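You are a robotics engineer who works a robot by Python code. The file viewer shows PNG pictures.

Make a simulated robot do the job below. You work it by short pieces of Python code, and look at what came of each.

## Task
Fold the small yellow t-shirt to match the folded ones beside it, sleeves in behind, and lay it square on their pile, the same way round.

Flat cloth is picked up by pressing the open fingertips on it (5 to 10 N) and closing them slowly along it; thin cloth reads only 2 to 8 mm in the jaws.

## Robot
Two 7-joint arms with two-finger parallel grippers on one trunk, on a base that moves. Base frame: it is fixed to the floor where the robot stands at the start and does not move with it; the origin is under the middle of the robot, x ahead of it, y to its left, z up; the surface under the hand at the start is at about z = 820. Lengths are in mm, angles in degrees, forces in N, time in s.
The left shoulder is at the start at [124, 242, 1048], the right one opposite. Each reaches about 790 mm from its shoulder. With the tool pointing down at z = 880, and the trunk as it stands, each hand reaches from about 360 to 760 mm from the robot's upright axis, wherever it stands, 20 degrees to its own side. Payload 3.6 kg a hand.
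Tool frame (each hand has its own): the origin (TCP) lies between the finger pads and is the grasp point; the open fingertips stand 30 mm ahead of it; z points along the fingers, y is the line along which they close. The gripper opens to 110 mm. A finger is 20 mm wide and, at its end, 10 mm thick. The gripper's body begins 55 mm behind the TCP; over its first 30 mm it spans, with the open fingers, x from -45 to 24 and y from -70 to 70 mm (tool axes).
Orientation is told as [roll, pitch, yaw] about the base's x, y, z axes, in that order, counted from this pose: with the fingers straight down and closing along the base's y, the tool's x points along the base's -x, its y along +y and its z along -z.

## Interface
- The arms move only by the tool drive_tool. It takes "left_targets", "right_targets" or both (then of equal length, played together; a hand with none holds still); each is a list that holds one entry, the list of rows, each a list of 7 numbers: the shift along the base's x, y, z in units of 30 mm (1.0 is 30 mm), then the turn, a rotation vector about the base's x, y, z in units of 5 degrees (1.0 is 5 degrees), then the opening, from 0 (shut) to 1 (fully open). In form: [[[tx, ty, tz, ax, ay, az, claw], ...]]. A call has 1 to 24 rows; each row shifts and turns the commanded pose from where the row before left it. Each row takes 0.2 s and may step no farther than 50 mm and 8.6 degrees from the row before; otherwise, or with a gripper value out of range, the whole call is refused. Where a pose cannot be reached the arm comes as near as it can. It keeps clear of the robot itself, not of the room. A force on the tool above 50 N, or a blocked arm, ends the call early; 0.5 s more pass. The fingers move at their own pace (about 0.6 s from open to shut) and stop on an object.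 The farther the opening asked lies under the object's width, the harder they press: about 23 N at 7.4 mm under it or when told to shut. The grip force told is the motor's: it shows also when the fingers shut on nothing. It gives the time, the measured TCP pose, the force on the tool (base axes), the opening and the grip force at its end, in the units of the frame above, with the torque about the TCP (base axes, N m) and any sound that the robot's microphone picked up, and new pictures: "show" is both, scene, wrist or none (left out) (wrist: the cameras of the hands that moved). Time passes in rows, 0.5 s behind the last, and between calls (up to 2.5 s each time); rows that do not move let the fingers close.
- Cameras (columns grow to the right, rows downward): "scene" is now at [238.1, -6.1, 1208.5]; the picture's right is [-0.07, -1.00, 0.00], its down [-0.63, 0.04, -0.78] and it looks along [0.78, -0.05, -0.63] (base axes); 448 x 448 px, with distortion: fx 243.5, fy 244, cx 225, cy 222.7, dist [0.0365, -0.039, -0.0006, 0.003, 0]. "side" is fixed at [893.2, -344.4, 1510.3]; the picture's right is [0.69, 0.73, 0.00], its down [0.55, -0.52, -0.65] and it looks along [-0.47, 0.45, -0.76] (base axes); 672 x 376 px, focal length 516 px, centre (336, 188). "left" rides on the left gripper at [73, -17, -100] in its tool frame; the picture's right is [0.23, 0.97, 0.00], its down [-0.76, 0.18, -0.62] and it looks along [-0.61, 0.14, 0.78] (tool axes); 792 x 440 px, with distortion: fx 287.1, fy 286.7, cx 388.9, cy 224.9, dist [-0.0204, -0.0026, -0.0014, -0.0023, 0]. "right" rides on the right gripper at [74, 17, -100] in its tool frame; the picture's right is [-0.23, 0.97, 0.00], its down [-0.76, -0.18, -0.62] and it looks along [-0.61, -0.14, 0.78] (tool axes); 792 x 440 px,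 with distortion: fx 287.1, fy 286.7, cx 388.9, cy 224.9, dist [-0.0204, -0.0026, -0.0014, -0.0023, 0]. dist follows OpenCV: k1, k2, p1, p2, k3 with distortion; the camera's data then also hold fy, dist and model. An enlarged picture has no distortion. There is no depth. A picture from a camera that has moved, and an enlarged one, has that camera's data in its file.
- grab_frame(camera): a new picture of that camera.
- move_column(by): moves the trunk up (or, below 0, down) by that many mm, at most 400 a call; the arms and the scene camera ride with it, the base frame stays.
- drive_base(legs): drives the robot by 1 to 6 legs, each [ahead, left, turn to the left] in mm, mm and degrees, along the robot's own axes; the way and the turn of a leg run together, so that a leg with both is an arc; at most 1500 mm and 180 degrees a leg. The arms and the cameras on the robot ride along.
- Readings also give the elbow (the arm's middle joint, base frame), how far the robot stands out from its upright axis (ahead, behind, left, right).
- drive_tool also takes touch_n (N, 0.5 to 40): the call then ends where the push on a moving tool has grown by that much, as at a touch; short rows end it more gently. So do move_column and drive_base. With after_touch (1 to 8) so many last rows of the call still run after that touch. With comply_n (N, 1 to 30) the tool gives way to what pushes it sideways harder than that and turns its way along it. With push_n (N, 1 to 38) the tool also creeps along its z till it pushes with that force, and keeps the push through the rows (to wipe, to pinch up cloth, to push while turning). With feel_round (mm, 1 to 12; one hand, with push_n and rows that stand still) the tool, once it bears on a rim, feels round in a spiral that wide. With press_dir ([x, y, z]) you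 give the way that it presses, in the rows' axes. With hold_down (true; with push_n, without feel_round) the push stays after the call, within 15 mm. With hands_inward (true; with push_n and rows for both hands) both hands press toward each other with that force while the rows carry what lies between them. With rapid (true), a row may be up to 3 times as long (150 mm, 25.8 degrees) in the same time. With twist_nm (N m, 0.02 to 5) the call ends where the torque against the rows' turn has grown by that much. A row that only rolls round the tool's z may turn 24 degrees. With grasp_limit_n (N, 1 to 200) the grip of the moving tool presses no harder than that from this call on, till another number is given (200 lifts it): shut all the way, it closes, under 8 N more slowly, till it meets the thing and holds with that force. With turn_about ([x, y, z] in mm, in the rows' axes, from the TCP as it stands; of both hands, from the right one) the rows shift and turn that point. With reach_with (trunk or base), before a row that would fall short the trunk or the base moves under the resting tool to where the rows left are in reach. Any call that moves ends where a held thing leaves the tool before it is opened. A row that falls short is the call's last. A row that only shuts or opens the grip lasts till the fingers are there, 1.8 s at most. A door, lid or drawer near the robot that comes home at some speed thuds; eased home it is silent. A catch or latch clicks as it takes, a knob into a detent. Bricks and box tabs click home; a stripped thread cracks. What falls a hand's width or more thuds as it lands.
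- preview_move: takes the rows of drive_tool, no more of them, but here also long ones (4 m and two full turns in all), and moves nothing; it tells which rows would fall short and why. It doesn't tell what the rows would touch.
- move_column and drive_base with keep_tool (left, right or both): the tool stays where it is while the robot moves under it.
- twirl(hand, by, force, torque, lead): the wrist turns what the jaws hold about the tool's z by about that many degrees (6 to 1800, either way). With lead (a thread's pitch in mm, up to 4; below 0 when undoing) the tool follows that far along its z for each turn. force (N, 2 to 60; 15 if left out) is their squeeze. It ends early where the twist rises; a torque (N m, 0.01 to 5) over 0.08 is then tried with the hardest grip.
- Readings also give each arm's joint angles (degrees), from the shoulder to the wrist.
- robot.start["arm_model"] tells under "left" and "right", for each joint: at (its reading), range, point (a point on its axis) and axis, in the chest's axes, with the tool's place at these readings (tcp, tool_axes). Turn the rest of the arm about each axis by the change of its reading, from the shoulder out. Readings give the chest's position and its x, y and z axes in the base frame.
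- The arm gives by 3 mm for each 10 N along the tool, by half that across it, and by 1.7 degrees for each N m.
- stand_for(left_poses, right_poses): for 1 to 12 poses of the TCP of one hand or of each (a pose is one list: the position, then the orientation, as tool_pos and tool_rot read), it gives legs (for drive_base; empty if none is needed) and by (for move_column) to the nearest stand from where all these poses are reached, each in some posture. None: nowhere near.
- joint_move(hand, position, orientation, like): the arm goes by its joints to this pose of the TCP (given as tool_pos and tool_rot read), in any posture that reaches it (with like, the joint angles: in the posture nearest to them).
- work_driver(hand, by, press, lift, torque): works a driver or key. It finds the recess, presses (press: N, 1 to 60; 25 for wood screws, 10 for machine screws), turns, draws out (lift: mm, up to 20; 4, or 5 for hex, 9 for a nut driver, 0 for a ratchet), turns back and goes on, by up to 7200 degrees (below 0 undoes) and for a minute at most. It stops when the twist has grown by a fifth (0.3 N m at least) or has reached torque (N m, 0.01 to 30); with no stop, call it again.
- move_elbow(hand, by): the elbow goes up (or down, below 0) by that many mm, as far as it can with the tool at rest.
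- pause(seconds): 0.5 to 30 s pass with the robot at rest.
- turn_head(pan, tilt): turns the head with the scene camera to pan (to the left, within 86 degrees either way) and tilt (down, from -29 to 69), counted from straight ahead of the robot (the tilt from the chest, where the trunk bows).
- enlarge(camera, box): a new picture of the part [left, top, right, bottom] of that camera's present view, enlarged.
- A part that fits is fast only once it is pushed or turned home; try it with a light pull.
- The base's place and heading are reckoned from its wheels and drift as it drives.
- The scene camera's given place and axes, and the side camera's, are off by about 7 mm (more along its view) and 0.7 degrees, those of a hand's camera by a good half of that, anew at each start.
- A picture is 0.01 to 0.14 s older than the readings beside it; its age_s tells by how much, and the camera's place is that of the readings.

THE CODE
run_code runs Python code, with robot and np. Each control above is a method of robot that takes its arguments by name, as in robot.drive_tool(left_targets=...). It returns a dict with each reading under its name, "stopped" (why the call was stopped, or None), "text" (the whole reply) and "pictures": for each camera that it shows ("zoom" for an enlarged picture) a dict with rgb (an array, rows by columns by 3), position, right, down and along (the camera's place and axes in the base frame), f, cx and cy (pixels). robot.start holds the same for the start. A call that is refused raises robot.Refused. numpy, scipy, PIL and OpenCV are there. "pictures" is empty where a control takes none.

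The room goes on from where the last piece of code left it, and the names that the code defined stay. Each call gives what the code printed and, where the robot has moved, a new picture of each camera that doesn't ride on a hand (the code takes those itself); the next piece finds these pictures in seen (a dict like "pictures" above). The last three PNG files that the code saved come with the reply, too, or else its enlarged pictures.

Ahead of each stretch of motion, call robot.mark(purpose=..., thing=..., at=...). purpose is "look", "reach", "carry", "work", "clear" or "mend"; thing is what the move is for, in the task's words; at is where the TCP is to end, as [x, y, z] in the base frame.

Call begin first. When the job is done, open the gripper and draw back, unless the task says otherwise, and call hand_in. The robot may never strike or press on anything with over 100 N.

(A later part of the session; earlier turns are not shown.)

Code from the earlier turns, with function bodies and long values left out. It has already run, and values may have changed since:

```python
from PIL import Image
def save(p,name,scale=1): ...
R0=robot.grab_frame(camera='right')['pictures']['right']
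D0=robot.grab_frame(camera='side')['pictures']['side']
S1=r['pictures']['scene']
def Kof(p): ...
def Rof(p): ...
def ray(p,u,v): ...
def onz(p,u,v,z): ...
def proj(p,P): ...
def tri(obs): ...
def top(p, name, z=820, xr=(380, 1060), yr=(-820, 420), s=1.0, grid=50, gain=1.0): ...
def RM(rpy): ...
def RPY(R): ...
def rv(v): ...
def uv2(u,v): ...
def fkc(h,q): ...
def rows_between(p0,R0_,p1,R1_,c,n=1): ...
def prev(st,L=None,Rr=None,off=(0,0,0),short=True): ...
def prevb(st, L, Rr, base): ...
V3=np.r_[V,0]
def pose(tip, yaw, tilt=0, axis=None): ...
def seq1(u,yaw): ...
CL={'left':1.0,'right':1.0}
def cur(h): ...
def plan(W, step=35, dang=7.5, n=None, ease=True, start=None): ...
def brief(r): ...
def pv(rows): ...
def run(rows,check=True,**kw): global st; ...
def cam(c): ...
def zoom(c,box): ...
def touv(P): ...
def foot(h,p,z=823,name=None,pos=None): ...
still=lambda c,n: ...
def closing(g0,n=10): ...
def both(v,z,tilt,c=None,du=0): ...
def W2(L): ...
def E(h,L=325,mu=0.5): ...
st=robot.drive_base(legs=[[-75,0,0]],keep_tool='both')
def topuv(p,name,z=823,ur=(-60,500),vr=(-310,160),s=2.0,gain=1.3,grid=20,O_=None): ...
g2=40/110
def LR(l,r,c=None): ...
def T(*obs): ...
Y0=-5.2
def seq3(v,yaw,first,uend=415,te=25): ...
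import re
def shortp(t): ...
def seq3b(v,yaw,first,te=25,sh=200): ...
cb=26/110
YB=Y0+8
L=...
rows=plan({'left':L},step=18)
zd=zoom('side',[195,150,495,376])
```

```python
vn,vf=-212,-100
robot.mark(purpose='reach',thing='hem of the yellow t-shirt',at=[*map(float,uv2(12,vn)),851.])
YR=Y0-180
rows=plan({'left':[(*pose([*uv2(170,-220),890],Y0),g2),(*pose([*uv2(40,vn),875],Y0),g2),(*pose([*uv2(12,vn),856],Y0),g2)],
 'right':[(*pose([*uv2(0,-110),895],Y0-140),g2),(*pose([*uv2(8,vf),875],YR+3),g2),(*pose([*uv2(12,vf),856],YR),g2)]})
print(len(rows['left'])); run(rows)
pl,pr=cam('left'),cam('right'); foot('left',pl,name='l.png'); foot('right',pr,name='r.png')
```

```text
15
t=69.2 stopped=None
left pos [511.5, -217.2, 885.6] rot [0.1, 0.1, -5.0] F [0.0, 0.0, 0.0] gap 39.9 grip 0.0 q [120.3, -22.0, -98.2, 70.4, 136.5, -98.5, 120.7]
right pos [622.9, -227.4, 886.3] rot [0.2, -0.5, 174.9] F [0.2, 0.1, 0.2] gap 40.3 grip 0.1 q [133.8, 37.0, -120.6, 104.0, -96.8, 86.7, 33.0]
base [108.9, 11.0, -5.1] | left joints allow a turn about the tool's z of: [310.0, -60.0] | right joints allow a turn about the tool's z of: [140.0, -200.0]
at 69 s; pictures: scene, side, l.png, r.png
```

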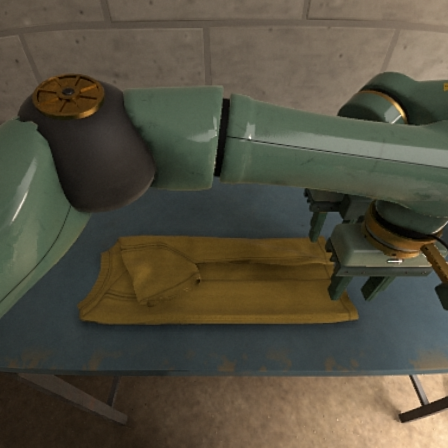

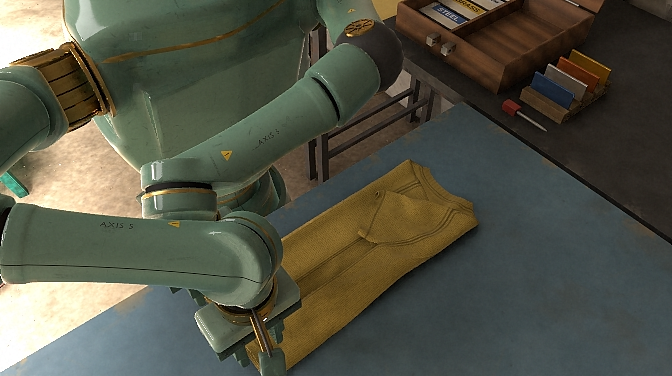

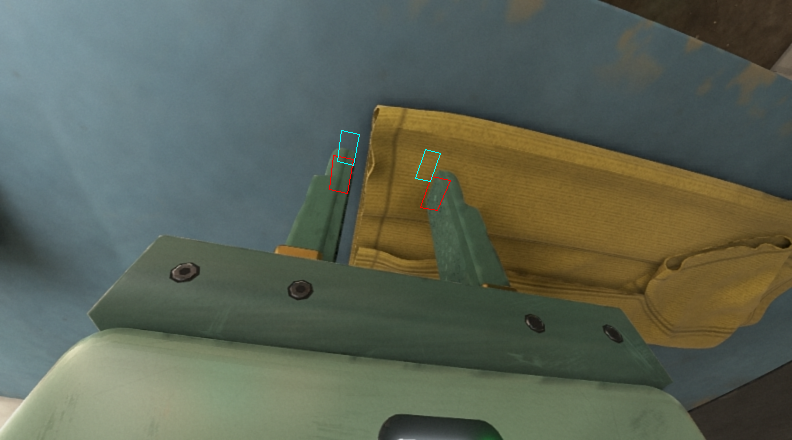

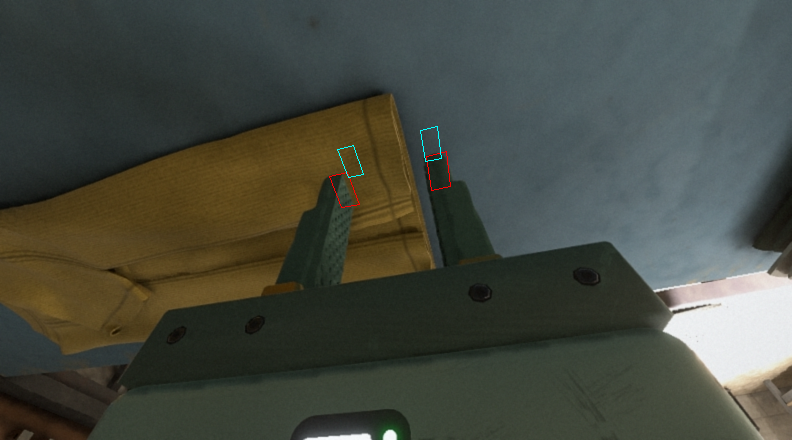

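```python
def HH(u,z,t=0,c=None,dv=0,du=0): return (*pose([*uv2(u,vn+dv),z],Y0,t,-V3),c),(*pose([*uv2(u+du,vf+dv),z-1],YR,t,-V3),c)
robot.mark(purpose='reach',thing='hem of the yellow t-shirt',at=[*map(float,uv2(12,vn)),853.])
ok=run(plan(W2([HH(13,829,-3,du=1)]),step=10,ease=False))
if ok:
    run({'left':still(g2,4),'right':still(g2,4)},check=False,push_n=7)
    pl,pr=cam('left'),cam('right'); save(zoom('left',[230,50,560,280]),'l.png'); save(zoom('right',[230,50,560,280]),'r.png')
```

```text
t=70.3 stopped=None
left pos [511.3, -217.9, 858.9] rot [2.9, -0.1, -5.3] F [-0.1, 0.1, 0.0] gap 39.9 grip 0.0 q [108.7, -23.5, -91.6, 67.8, 128.5, -111.4, 127.4]
right pos [623.0, -226.7, 857.9] rot [-3.3, 0.2, 174.9] F [0.2, 0.7, 0.4] gap 40.3 grip 0.0 q [129.6, 39.2, -120.0, 105.2, -98.0, 81.0, 35.3]
base [108.9, 11.0, -5.1] | left joints allow a turn about the tool's z of: [300.0, -40.0] | right joints allow a turn about the tool's z of: [140.0, -200.0]
t=71.5 stopped=None
left pos [511.6, -216.8, 852.6] rot [3.0, -0.2, -5.3] F [1.3, -1.6, 6.0] gap 39.6 grip 0.1 q [108.0, -23.5, -92.2, 67.9, 127.6, -110.7, 127.1]
right pos [623.0, -225.8, 850.1] rot [-3.3, 0.3, 174.9] F [0.4, 0.4, 4.8] gap 40.3 grip 0.4 q [128.5, 39.2, -120.1, 105.2, -98.6, 80.0, 36.0]
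base [108.9, 10.9, -5.1] | left joints allow a turn about the tool's z of: [300.0, -40.0] | right joints allow a turn about the tool's z of: [140.0, -200.0]
at 72 s; pictures: scene, side, l.png, r.png
```

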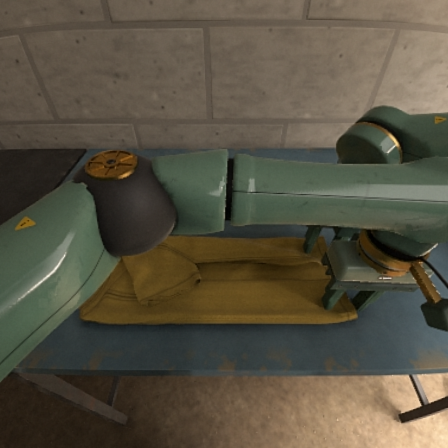

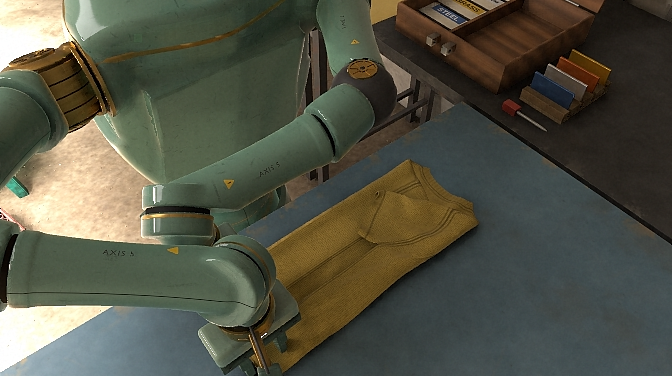

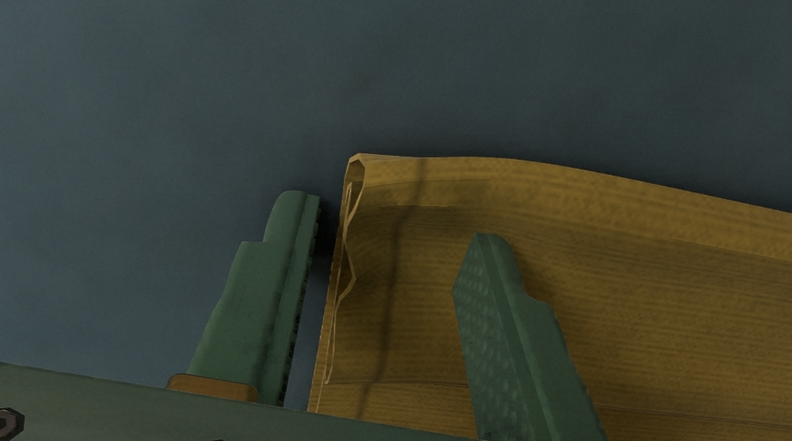

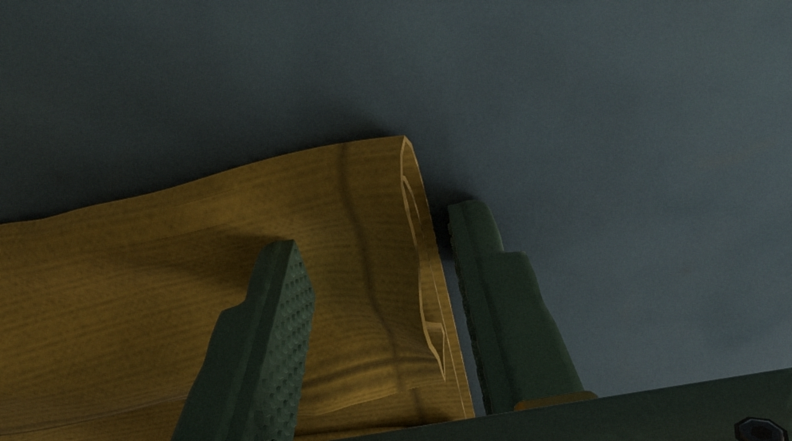

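```python
robot.mark(purpose='work',thing='hem of the yellow t-shirt',at=[*map(float,uv2(12,vn)),853.])
run({'left':closing(g2,8),'right':closing(g2,8)},check=False,push_n=7)
save(zoom('left',[230,50,560,280]),'l.png'); save(zoom('right',[230,50,560,280]),'r.png')
zd=zoom('side',[195,150,495,376]); topuv(zd,'t1.png',z=825,gain=1.6,vr=(-290,-20),s=2.3);
```

```text
t=81.1 stopped=None
left pos [511.5, -216.9, 853.6] rot [3.0, -0.3, -5.3] F [1.7, 1.4, 7.0] gap 7.6 grip 7.0 q [108.2, -23.6, -92.2, 67.7, 127.9, -110.8, 127.0]
right pos [623.3, -224.9, 850.7] rot [-3.4, 0.1, 174.9] F [-1.0, 1.2, 7.3] gap 8.2 grip 10.1 q [128.4, 39.1, -119.9, 104.9, -98.4, 80.3, 35.8]
base [108.9, 11.0, -5.1] | left joints allow a turn about the tool's z of: [300.0, -40.0] | right joints allow a turn about the tool's z of: [140.0, -200.0]
at 81 s; pictures: scene, side, l.png, r.png, t1.png
```

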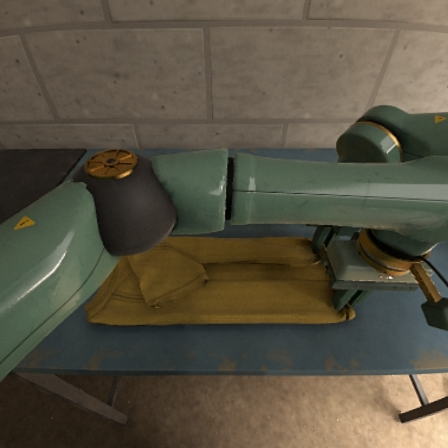

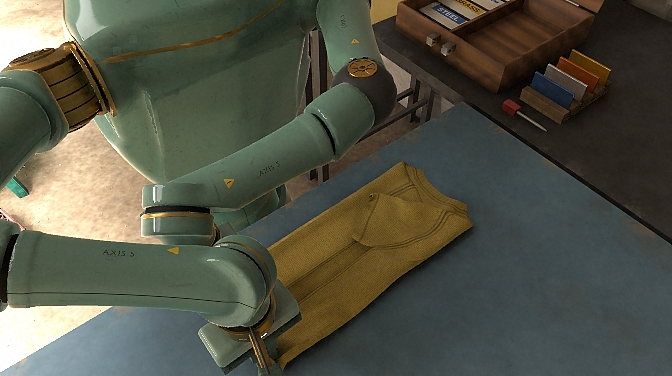

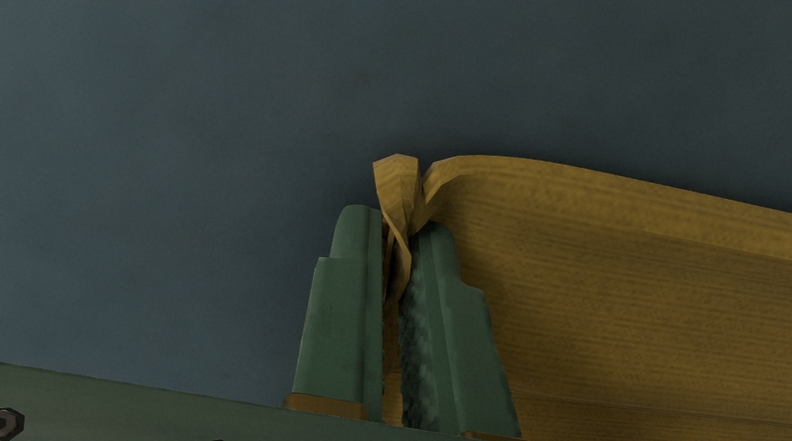

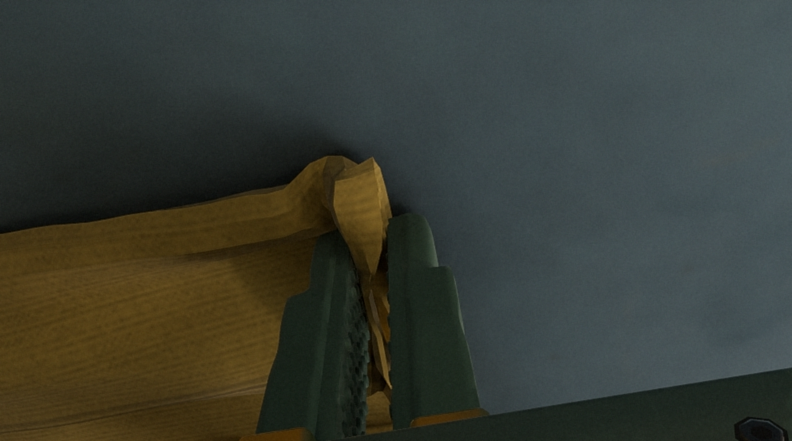

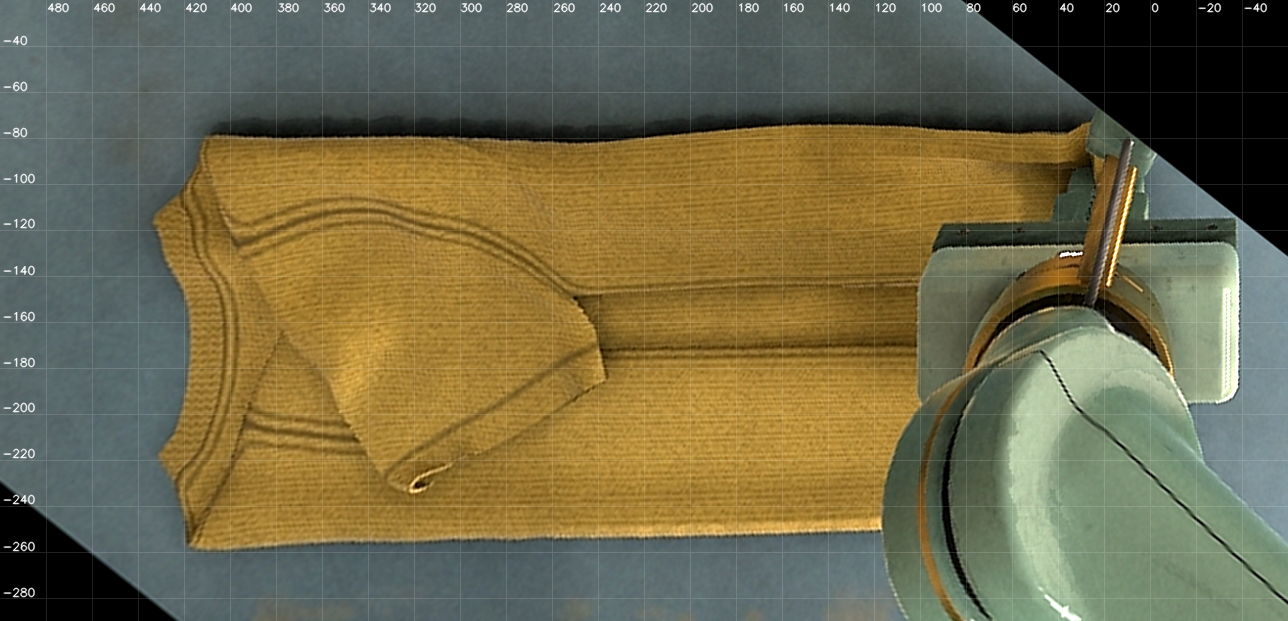

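```python
robot.mark(purpose='work',thing='hem of the yellow t-shirt',at=[*map(float,uv2(395,vn-6)),880.])
rows=plan(W2([HH(19,850,-3),HH(50,918,0,dv=-1),HH(117,985,4,dv=-2)]),step=20)
rows={h:still(0,1)+v for h,v in rows.items()}
ok=run(rows)
if ok:
    save(cam('left'),'l.png'); save(cam('right'),'r.png')
    print(st['left_finger_gap'],st['right_finger_gap'])
```

```text
t=84.4 stopped=None
left pos [519.4, -110.4, 1011.8] rot [-4.0, 0.1, -5.3] F [0.5, 0.0, 0.1] gap 6.3 grip 4.3 q [125.4, 0.8, -80.4, 93.3, 147.3, -115.6, 133.7]
right pos [631.0, -120.6, 1011.2] rot [4.2, 0.0, 174.7] F [0.0, 0.2, -0.1] gap 6.9 grip 7.5 q [143.7, 17.6, -112.3, 89.0, -89.6, 104.4, 29.6]
base [108.9, 10.9, -5.1] | left joints allow a turn about the tool's z of: [340.0, -70.0] | right joints allow a turn about the tool's z of: [140.0, -200.0]
6.3 6.9
at 85 s; pictures: scene, side, l.png, r.png
```

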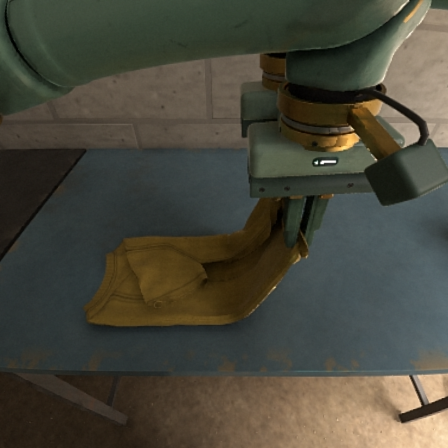

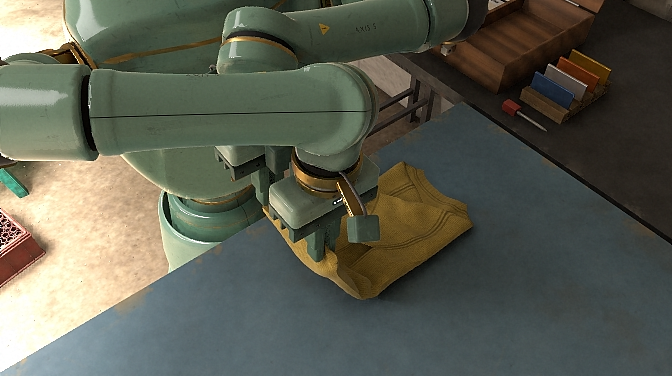

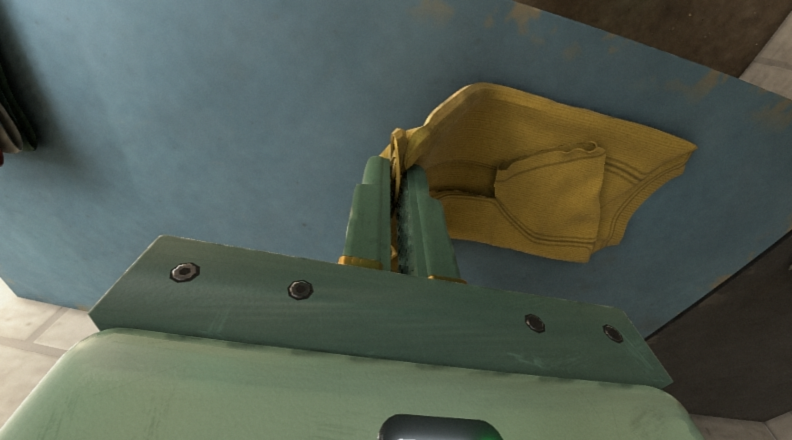

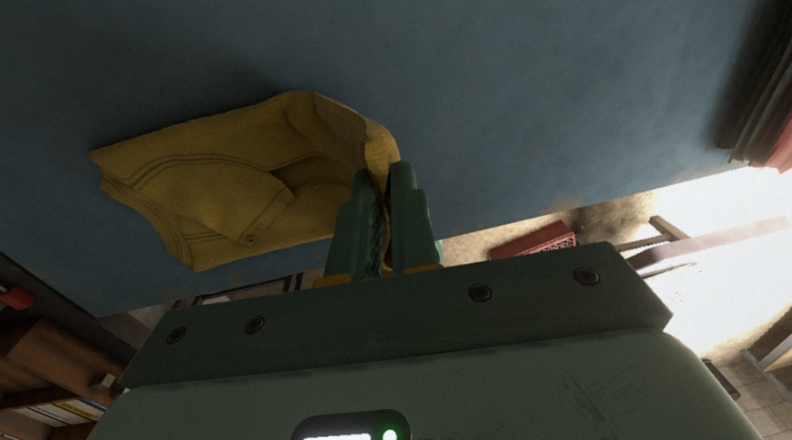

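```python
st=robot.drive_base(legs=[[0,160,0]]); brief(st)
print([touv(cur(h)[0]+30*cur(h)[1][:,2]) for h in ('left','right')])
ok=run(plan(W2([HH(325,945,18,dv=-4),HH(360,890,30,dv=-6)]),step=18,dang=5))
pl,pr=cam('left'),cam('right'); save(pl,'l.png'); save(pr,'r.png')
zd=zoom('side',[270,130,510,330]); save(zd,'z0.png',1.6)
```

```text
t=86.5 stopped=None
left pos [533.1, 50.0, 1011.5] rot [-4.0, 0.1, -5.2] F [0.3, 0.0, -0.5] gap 6.3 grip 4.8 q [125.4, 0.8, -80.4, 93.2, 147.4, -115.7, 133.7]
right pos [644.8, 39.6, 1010.9] rot [4.2, 0.0, 174.7] F [-0.4, 0.2, 0.1] gap 6.9 grip 7.3 q [143.7, 17.6, -112.4, 89.0, -89.6, 104.4, 29.6]
base [119.2, 170.6, -5.2] | 
[array([ 277.6, -214.7]), array([ 277.3, -102.5])]
t=88.9 stopped=None
left pos [538.3, 145.3, 916.5] rot [-29.7, 0.1, -5.0] F [0.1, -0.4, -0.5] gap 5.9 grip 4.0 q [92.4, 31.4, -67.4, 126.4, 116.2, -95.2, 121.0]
right pos [649.7, 136.0, 915.4] rot [30.1, -0.1, 174.9] F [0.0, 0.1, 0.0] gap 6.6 grip 7.1 q [132.9, -15.7, -122.0, 65.3, -101.3, 120.3, 26.1]
base [119.1, 170.4, -5.2] | left joints allow a turn about the tool's z of: [330.0, -120.0] | right joints allow a turn about the tool's z of: [150.0, -200.0]
at 89 s; pictures: scene, side, l.png, r.png, z0.png
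```

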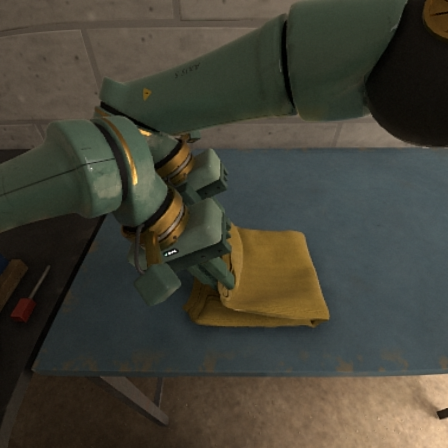

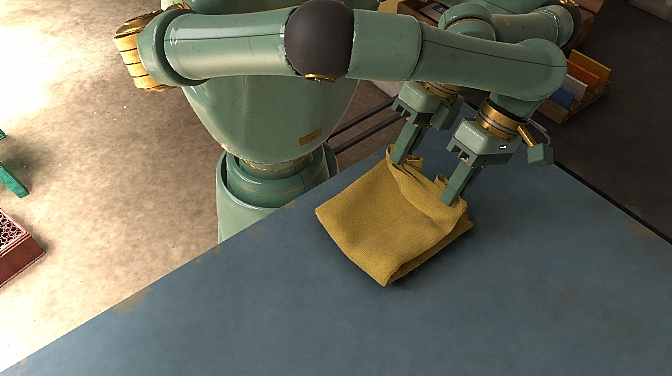

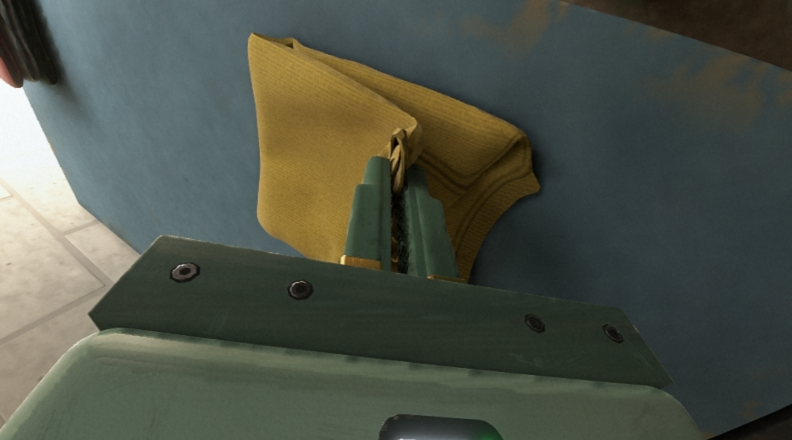

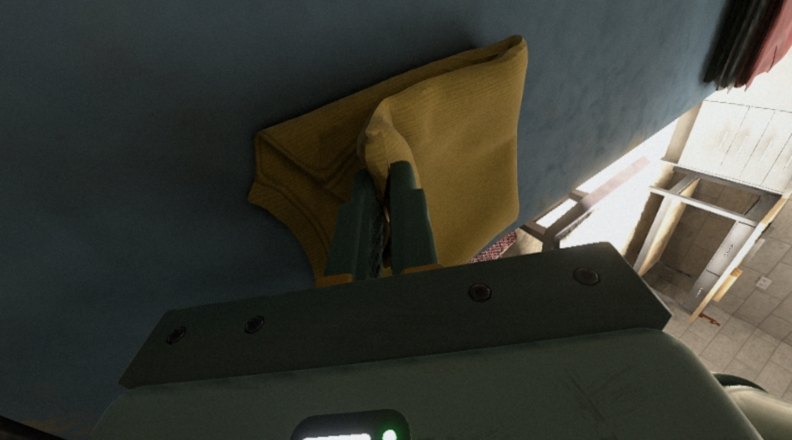

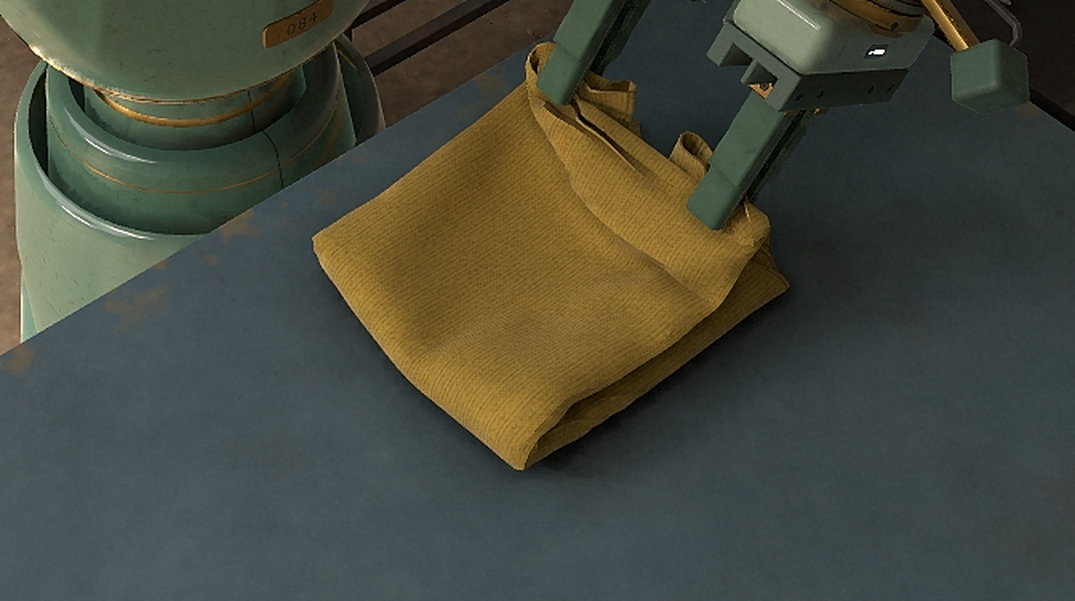

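```python
zs=zoom('scene',[165,205,345,345]); save(zs,'z0.png',2)
print('crease near',T((zd,314/1.6,240/1.6),(pl,250,35)), touv(onz(seen['scene'],329,319,840)))
print('crease far',T((zd,522/1.6,468/1.6),(pr,522,38)), touv(onz(seen['scene'],303,232,840)))
print('shoulder far',T((zd,789/1.6,287/1.6),(pr,256,135)))
for n,p,uv in [('neck near',pl,(540,188)),('sh near',pl,(525,133)),('neck far',pr,(248,199)),('sh far',pr,(256,135)),('neck near',seen['scene'],(184,305)),('sh near',seen['scene'],(192,321))]:
    print(n,touv(onz(p,*uv,826)))
topuv(zs,'t0.png',z=835,gain=1.6,ur=(150,480),vr=(-290,-30),s=3);
```

```text
crease near (array([ 214.2, -250. ]), np.float64(848.7), [array([-0.8, -0.5]), array([0.7, 1.3])]) [ 207.2 -245.2]
crease far (array([211.6, -76.2]), np.float64(844.6), [array([0.4, 0.4]), array([0.1, 0.6])]) [206.2 -70. ]
shoulder far (array([407.5, -76.5]), np.float64(827.9), [array([0.3, 0.2]), array([0.3, 0.4])])
neck near [ 431.7 -225.5]
sh near [ 408.3 -251.4]
neck far [ 430.1 -110.1]
sh far [407.5 -76.7]
neck near [ 427.5 -218. ]
sh near [ 412.  -243.7]
at 89 s; pictures: z0.png, t0.png
```

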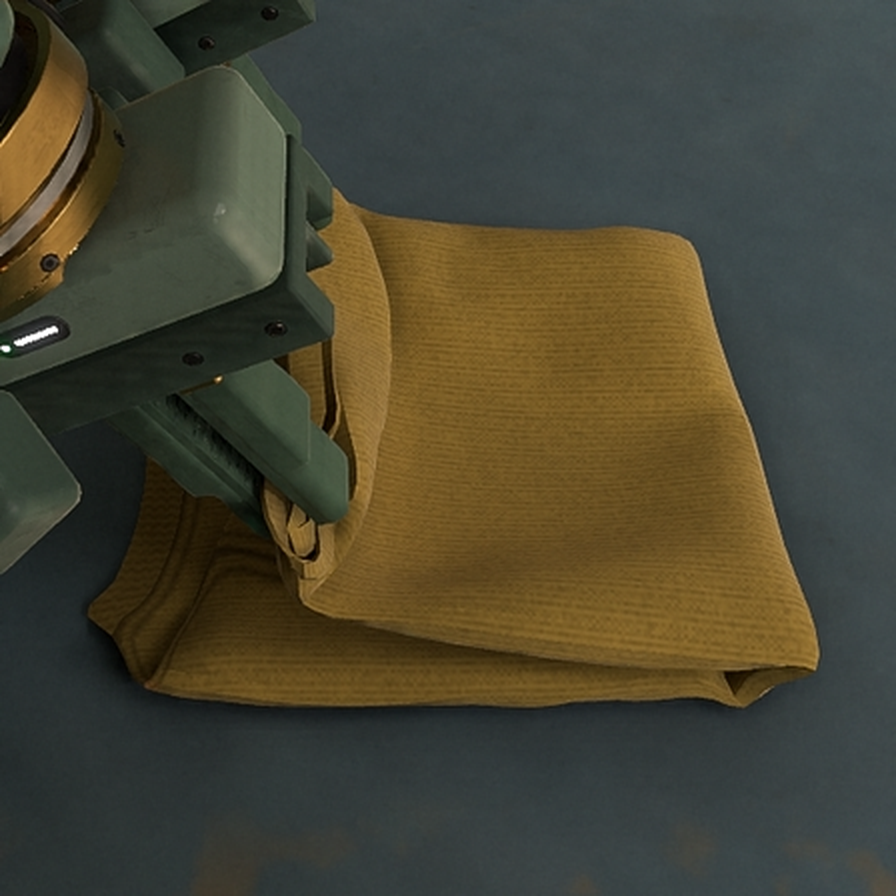

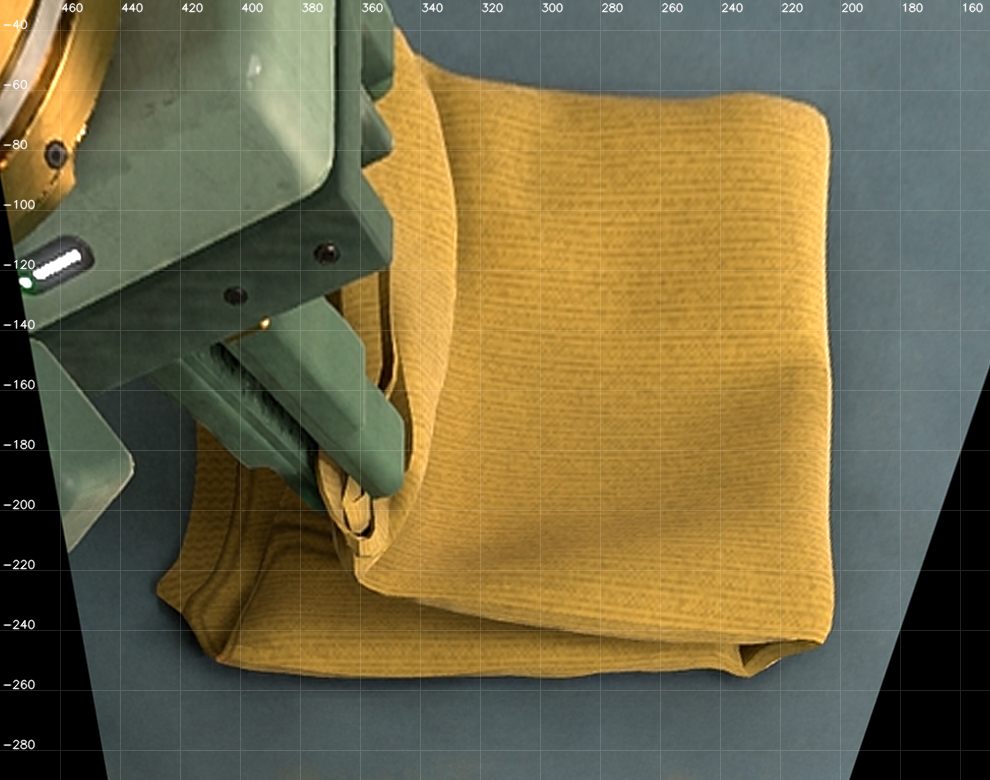

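```python
robot.mark(purpose='work',thing='hem of the yellow t-shirt',at=[*map(float,uv2(390,vn-6)),880.])
ok=run(plan(W2([HH(371,857,34,dv=-7)]),step=10,ease=False))
robot.mark(purpose='clear',thing='hem of the yellow t-shirt',at=[*map(float,uv2(420,vn-6)),930.])
c1=22/110
a=HH(372,859,33,c1,dv=-7)
rows=plan(W2([a]),n=2,ease=False)
L=[HH(398,853,22,c1,dv=-7),HH(426,854,10,c1,dv=-7),HH(436,872,5,c1,dv=-7),HH(415,905,0,30/110,dv=-7)]
CL.update(left=c1,right=c1)
r2=plan(W2(L),step=12,dang=4,start={'left':a[0][:2],'right':a[1][:2]})
for h in rows: rows[h]+=r2[h]
if ok is None or run(rows) is None: CL.update(left=0,right=0)
pl,pr=cam('left'),cam('right'); save(pl,'l.png'); save(pr,'r.png')
zd=zoom('side',[290,130,510,310]); save(zd,'z0.png',1.6)
```

```text
t=90.3 stopped=None
left pos [538.1, 157.9, 881.6] rot [-34.4, -0.1, -5.4] F [0.6, -0.1, 0.0] gap 5.9 grip 3.6 q [82.2, 36.3, -65.0, 129.3, 108.5, -89.7, 113.0]
right pos [650.4, 147.5, 881.5] rot [33.9, 0.0, 174.7] F [-0.1, -0.1, 0.4] gap 6.6 grip 6.5 q [125.8, -19.9, -121.8, 59.1, -110.1, 125.8, 23.9]
base [119.1, 170.4, -5.2] | left joints allow a turn about the tool's z of: [320.0, -60.0] | right joints allow a turn about the tool's z of: [170.0, -190.0]
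t=94.0 stopped=None
left pos [541.8, 184.7, 934.7] rot [0.3, 0.1, -5.1] F [-0.1, 0.1, -0.4] gap 30.0 grip 0.0 q [115.8, 23.8, -83.9, 118.7, 140.8, -116.5, 134.8]
right pos [653.0, 175.1, 933.4] rot [0.2, 0.1, 174.8] F [0.3, 0.5, -0.2] gap 30.7 grip 0.1 q [122.8, 0.6, -97.0, 77.0, -106.6, 105.7, 41.7]
base [119.1, 170.4, -5.2] | left joints allow a turn about the tool's z of: [340.0, -90.0] | right joints allow a turn about the tool's z of: [150.0, -210.0]
at 94 s; pictures: scene, side, l.png, r.png, z0.png
```

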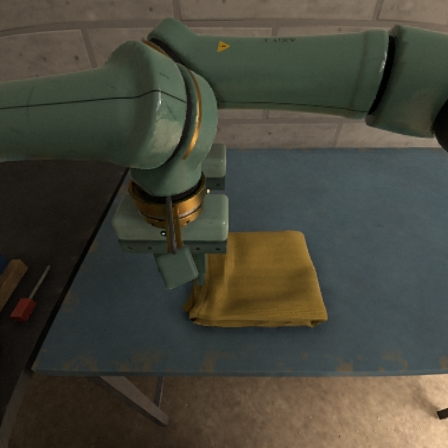

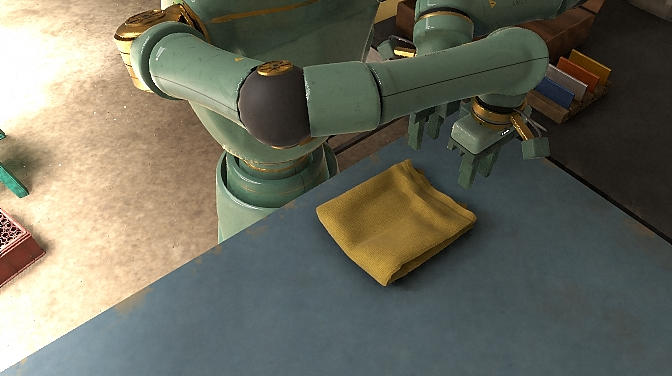

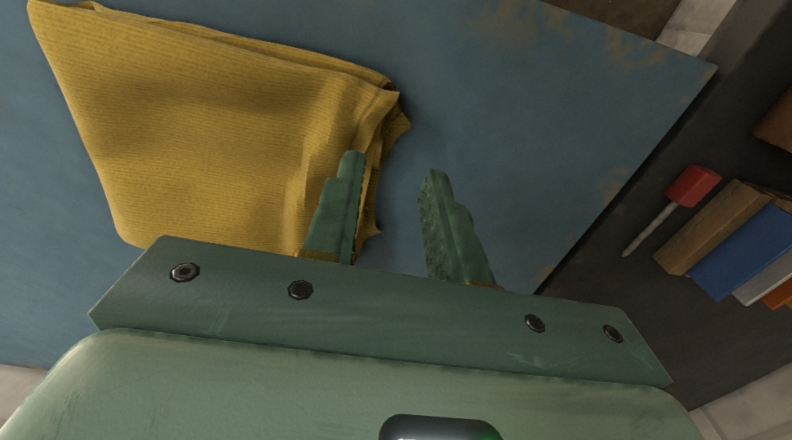

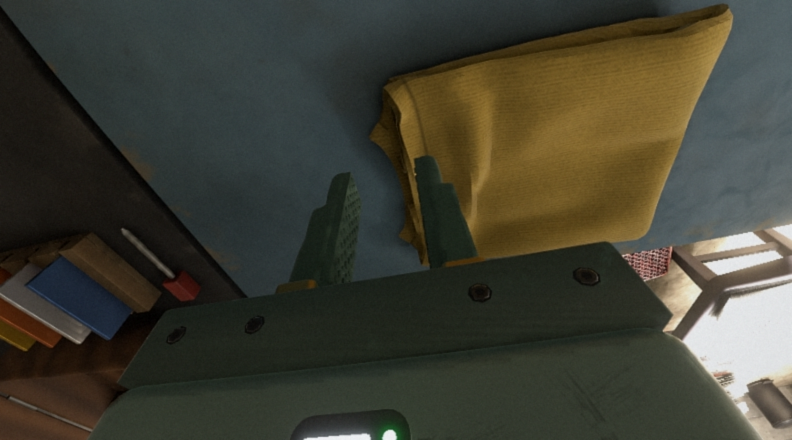

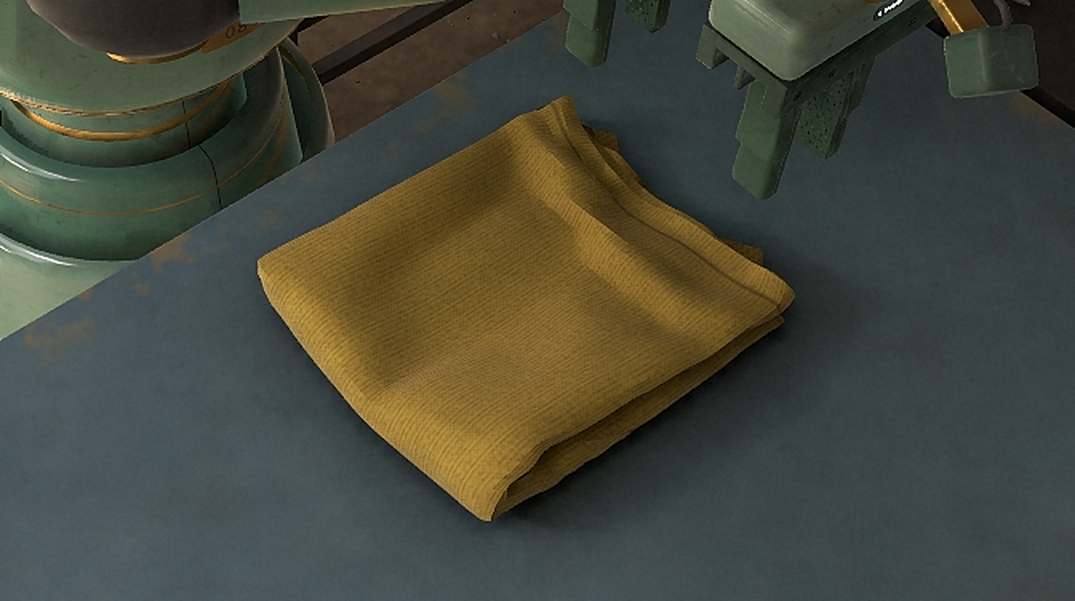

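```python
a=top(S1,None,z=0,xr=(-900,900),yr=(-1700,300),s=0.3,grid=200)
b=top(D0,None,z=0,xr=(-900,900),yr=(-1700,300),s=0.3,grid=200)
c=top(pr,None,z=0,xr=(-900,900),yr=(-1700,300),s=0.3,grid=200)
d=top(R0,None,z=0,xr=(-900,900),yr=(-1700,300),s=0.3,grid=200)
Image.fromarray(np.vstack([np.hstack([a,b]),np.hstack([c,d])])).save('a.png')
zs=zoom('scene',[175,215,340,340]); save(zs,'z0.png',2)
print('crease near',T((zd,258/1.6,265/1.6),(pl,28,8)))
print('crease far',T((zd,490/1.6,519/1.6),(pr,728,8)))
print('hem far',T((zd,795/1.6,294/1.6),(pr,386,86)))
print('hem near',T((zd,568/1.6,97/1.6),(pl,400,93)))
```

```text
crease near (array([ 214.8, -248.9]), np.float64(850.7), [array([-0.9, -0.5]), array([1.7, 1.6])])
crease far (array([213.7, -76.1]), np.float64(843.2), [array([0.6, 0.6]), array([0. , 1.1])])
hem far (array([409.1, -74.9]), np.float64(847.8), [array([1.3, 0.9]), array([0.9, 1.9])])
hem near (array([ 418. , -246.2]), np.float64(838.5), [array([-2.9,  0.5]), array([2.4, 3.4])])
at 94 s; pictures: a.png, z0.png
```

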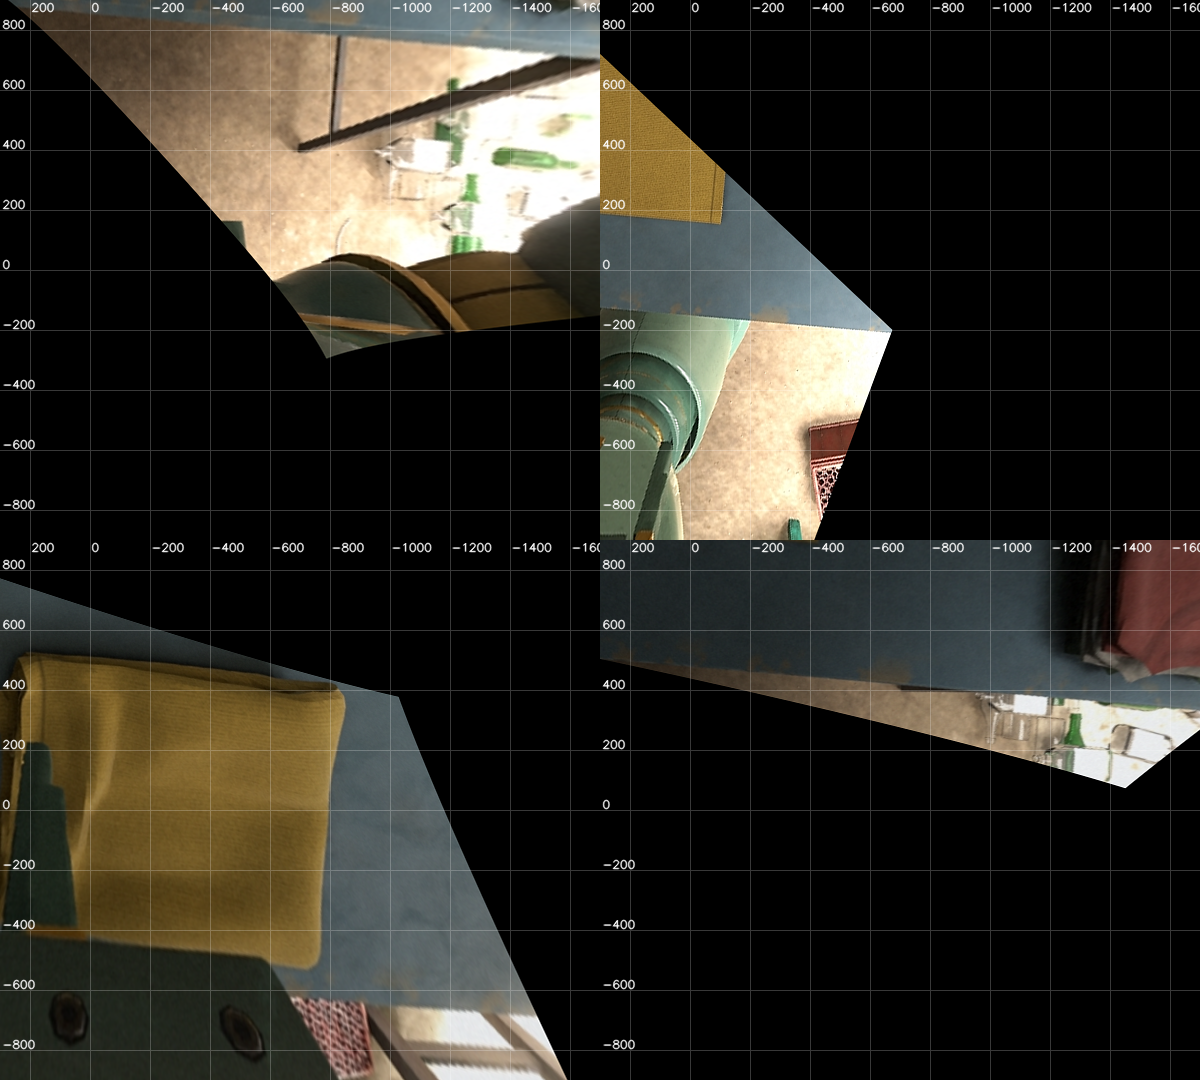

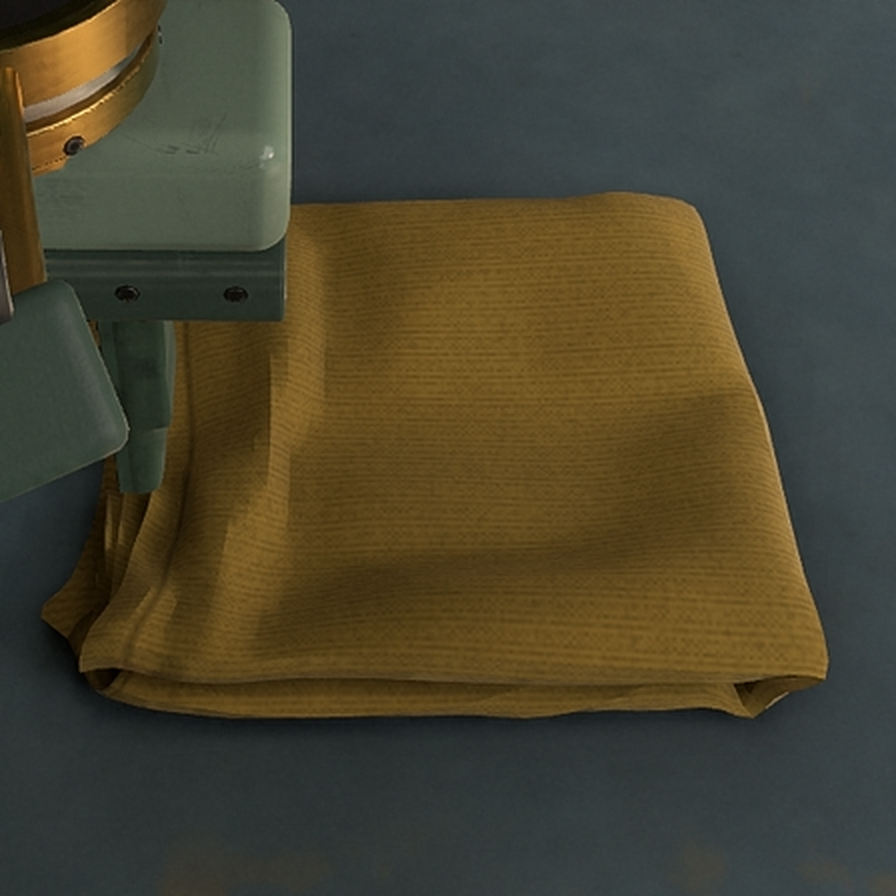

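```python
vn,vf=-218,-106
g4=46/110
robot.mark(purpose='reach',thing='folded yellow t-shirt',at=[*map(float,uv2(217,vn)),856.])
run(plan(W2([HH(300,902,-3,g4),HH(220,872,-7,g4)]),step=30))
pl,pr=cam('left'),cam('right'); foot('left',pl,z=828,name='l.png'); foot('right',pr,z=828,name='r.png')
```

```text
t=96.3 stopped=None
left pos [523.3, -12.5, 901.6] rot [6.9, -0.2, -5.4] F [0.2, -0.1, 0.1] gap 46.2 grip 0.0 q [115.5, -17.0, -90.0, 78.0, 138.8, -118.4, 134.7]
right pos [634.6, -23.5, 900.5] rot [-7.2, 0.1, 174.8] F [0.1, 0.3, 0.1] gap 45.5 grip 0.0 q [118.2, 39.5, -96.7, 105.2, -108.6, 98.0, 35.0]
base [119.1, 170.4, -5.2] | left joints allow a turn about the tool's z of: [340.0, -60.0] | right joints allow a turn about the tool's z of: [170.0, -210.0]
at 96 s; pictures: scene, side, l.png, r.png
```

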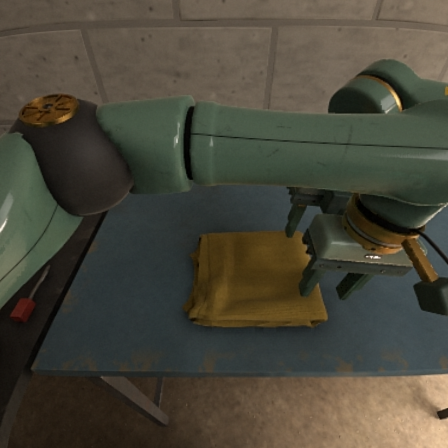

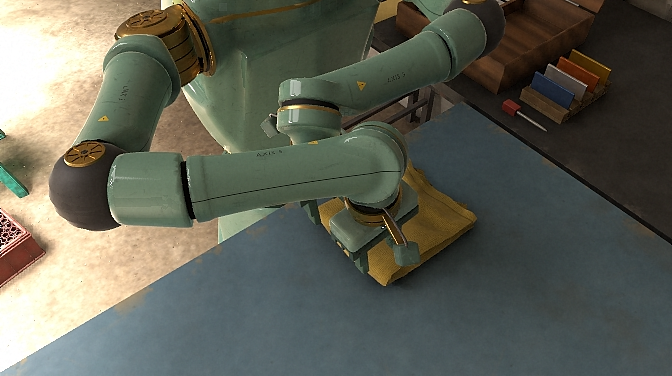

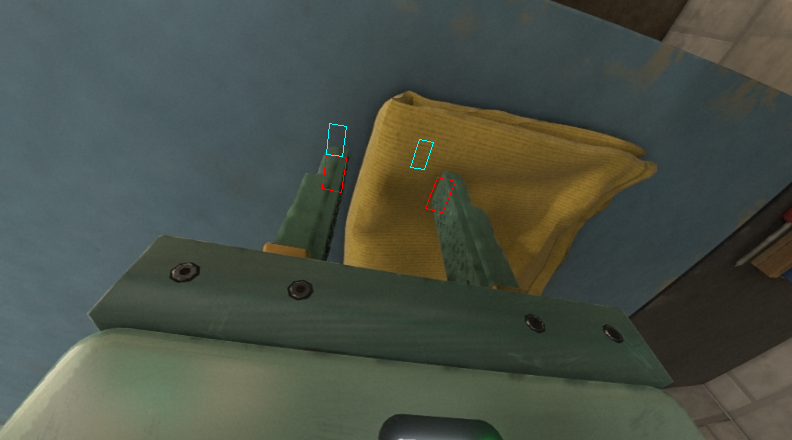

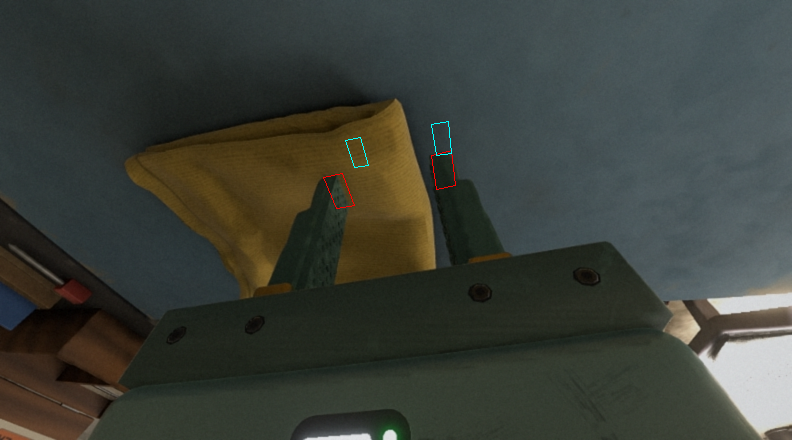

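```python
ok=run(plan(W2([HH(222,832,-7,du=1)]),step=12,ease=False))
if ok:
    run({'left':still(g4,4),'right':still(g4,4)},check=False,push_n=7)
    save(zoom('left',[230,50,560,280]),'l.png'); save(zoom('right',[230,50,560,280]),'r.png')
```

```text
t=97.5 stopped=None
left pos [523.7, -10.7, 861.8] rot [6.8, -0.2, -5.3] F [0.0, -0.2, 0.4] gap 46.2 grip 0.0 q [110.6, -16.6, -92.8, 79.2, 132.6, -114.8, 133.4]
right pos [636.1, -20.0, 861.5] rot [-7.1, 0.1, 174.8] F [0.2, 0.3, 0.6] gap 45.5 grip 0.1 q [113.6, 38.9, -97.9, 105.2, -111.4, 93.9, 37.4]
base [119.1, 170.4, -5.2] | left joints allow a turn about the tool's z of: [330.0, -60.0] | right joints allow a turn about the tool's z of: [160.0, -210.0]
t=98.8 stopped=None
left pos [523.9, -9.9, 855.1] rot [6.9, -0.3, -5.4] F [0.3, -1.0, 4.2] gap 46.2 grip 0.0 q [109.8, -16.6, -93.3, 79.3, 131.6, -114.3, 133.2]
right pos [636.0, -19.5, 854.9] rot [-7.2, 0.2, 174.8] F [0.4, 0.0, 3.0] gap 45.5 grip 0.1 q [112.8, 38.8, -98.1, 105.3, -111.9, 93.1, 37.8]
base [119.1, 170.4, -5.2] | left joints allow a turn about the tool's z of: [330.0, -60.0] | right joints allow a turn about the tool's z of: [160.0, -210.0]
at 99 s; pictures: scene, side, l.png, r.png
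```

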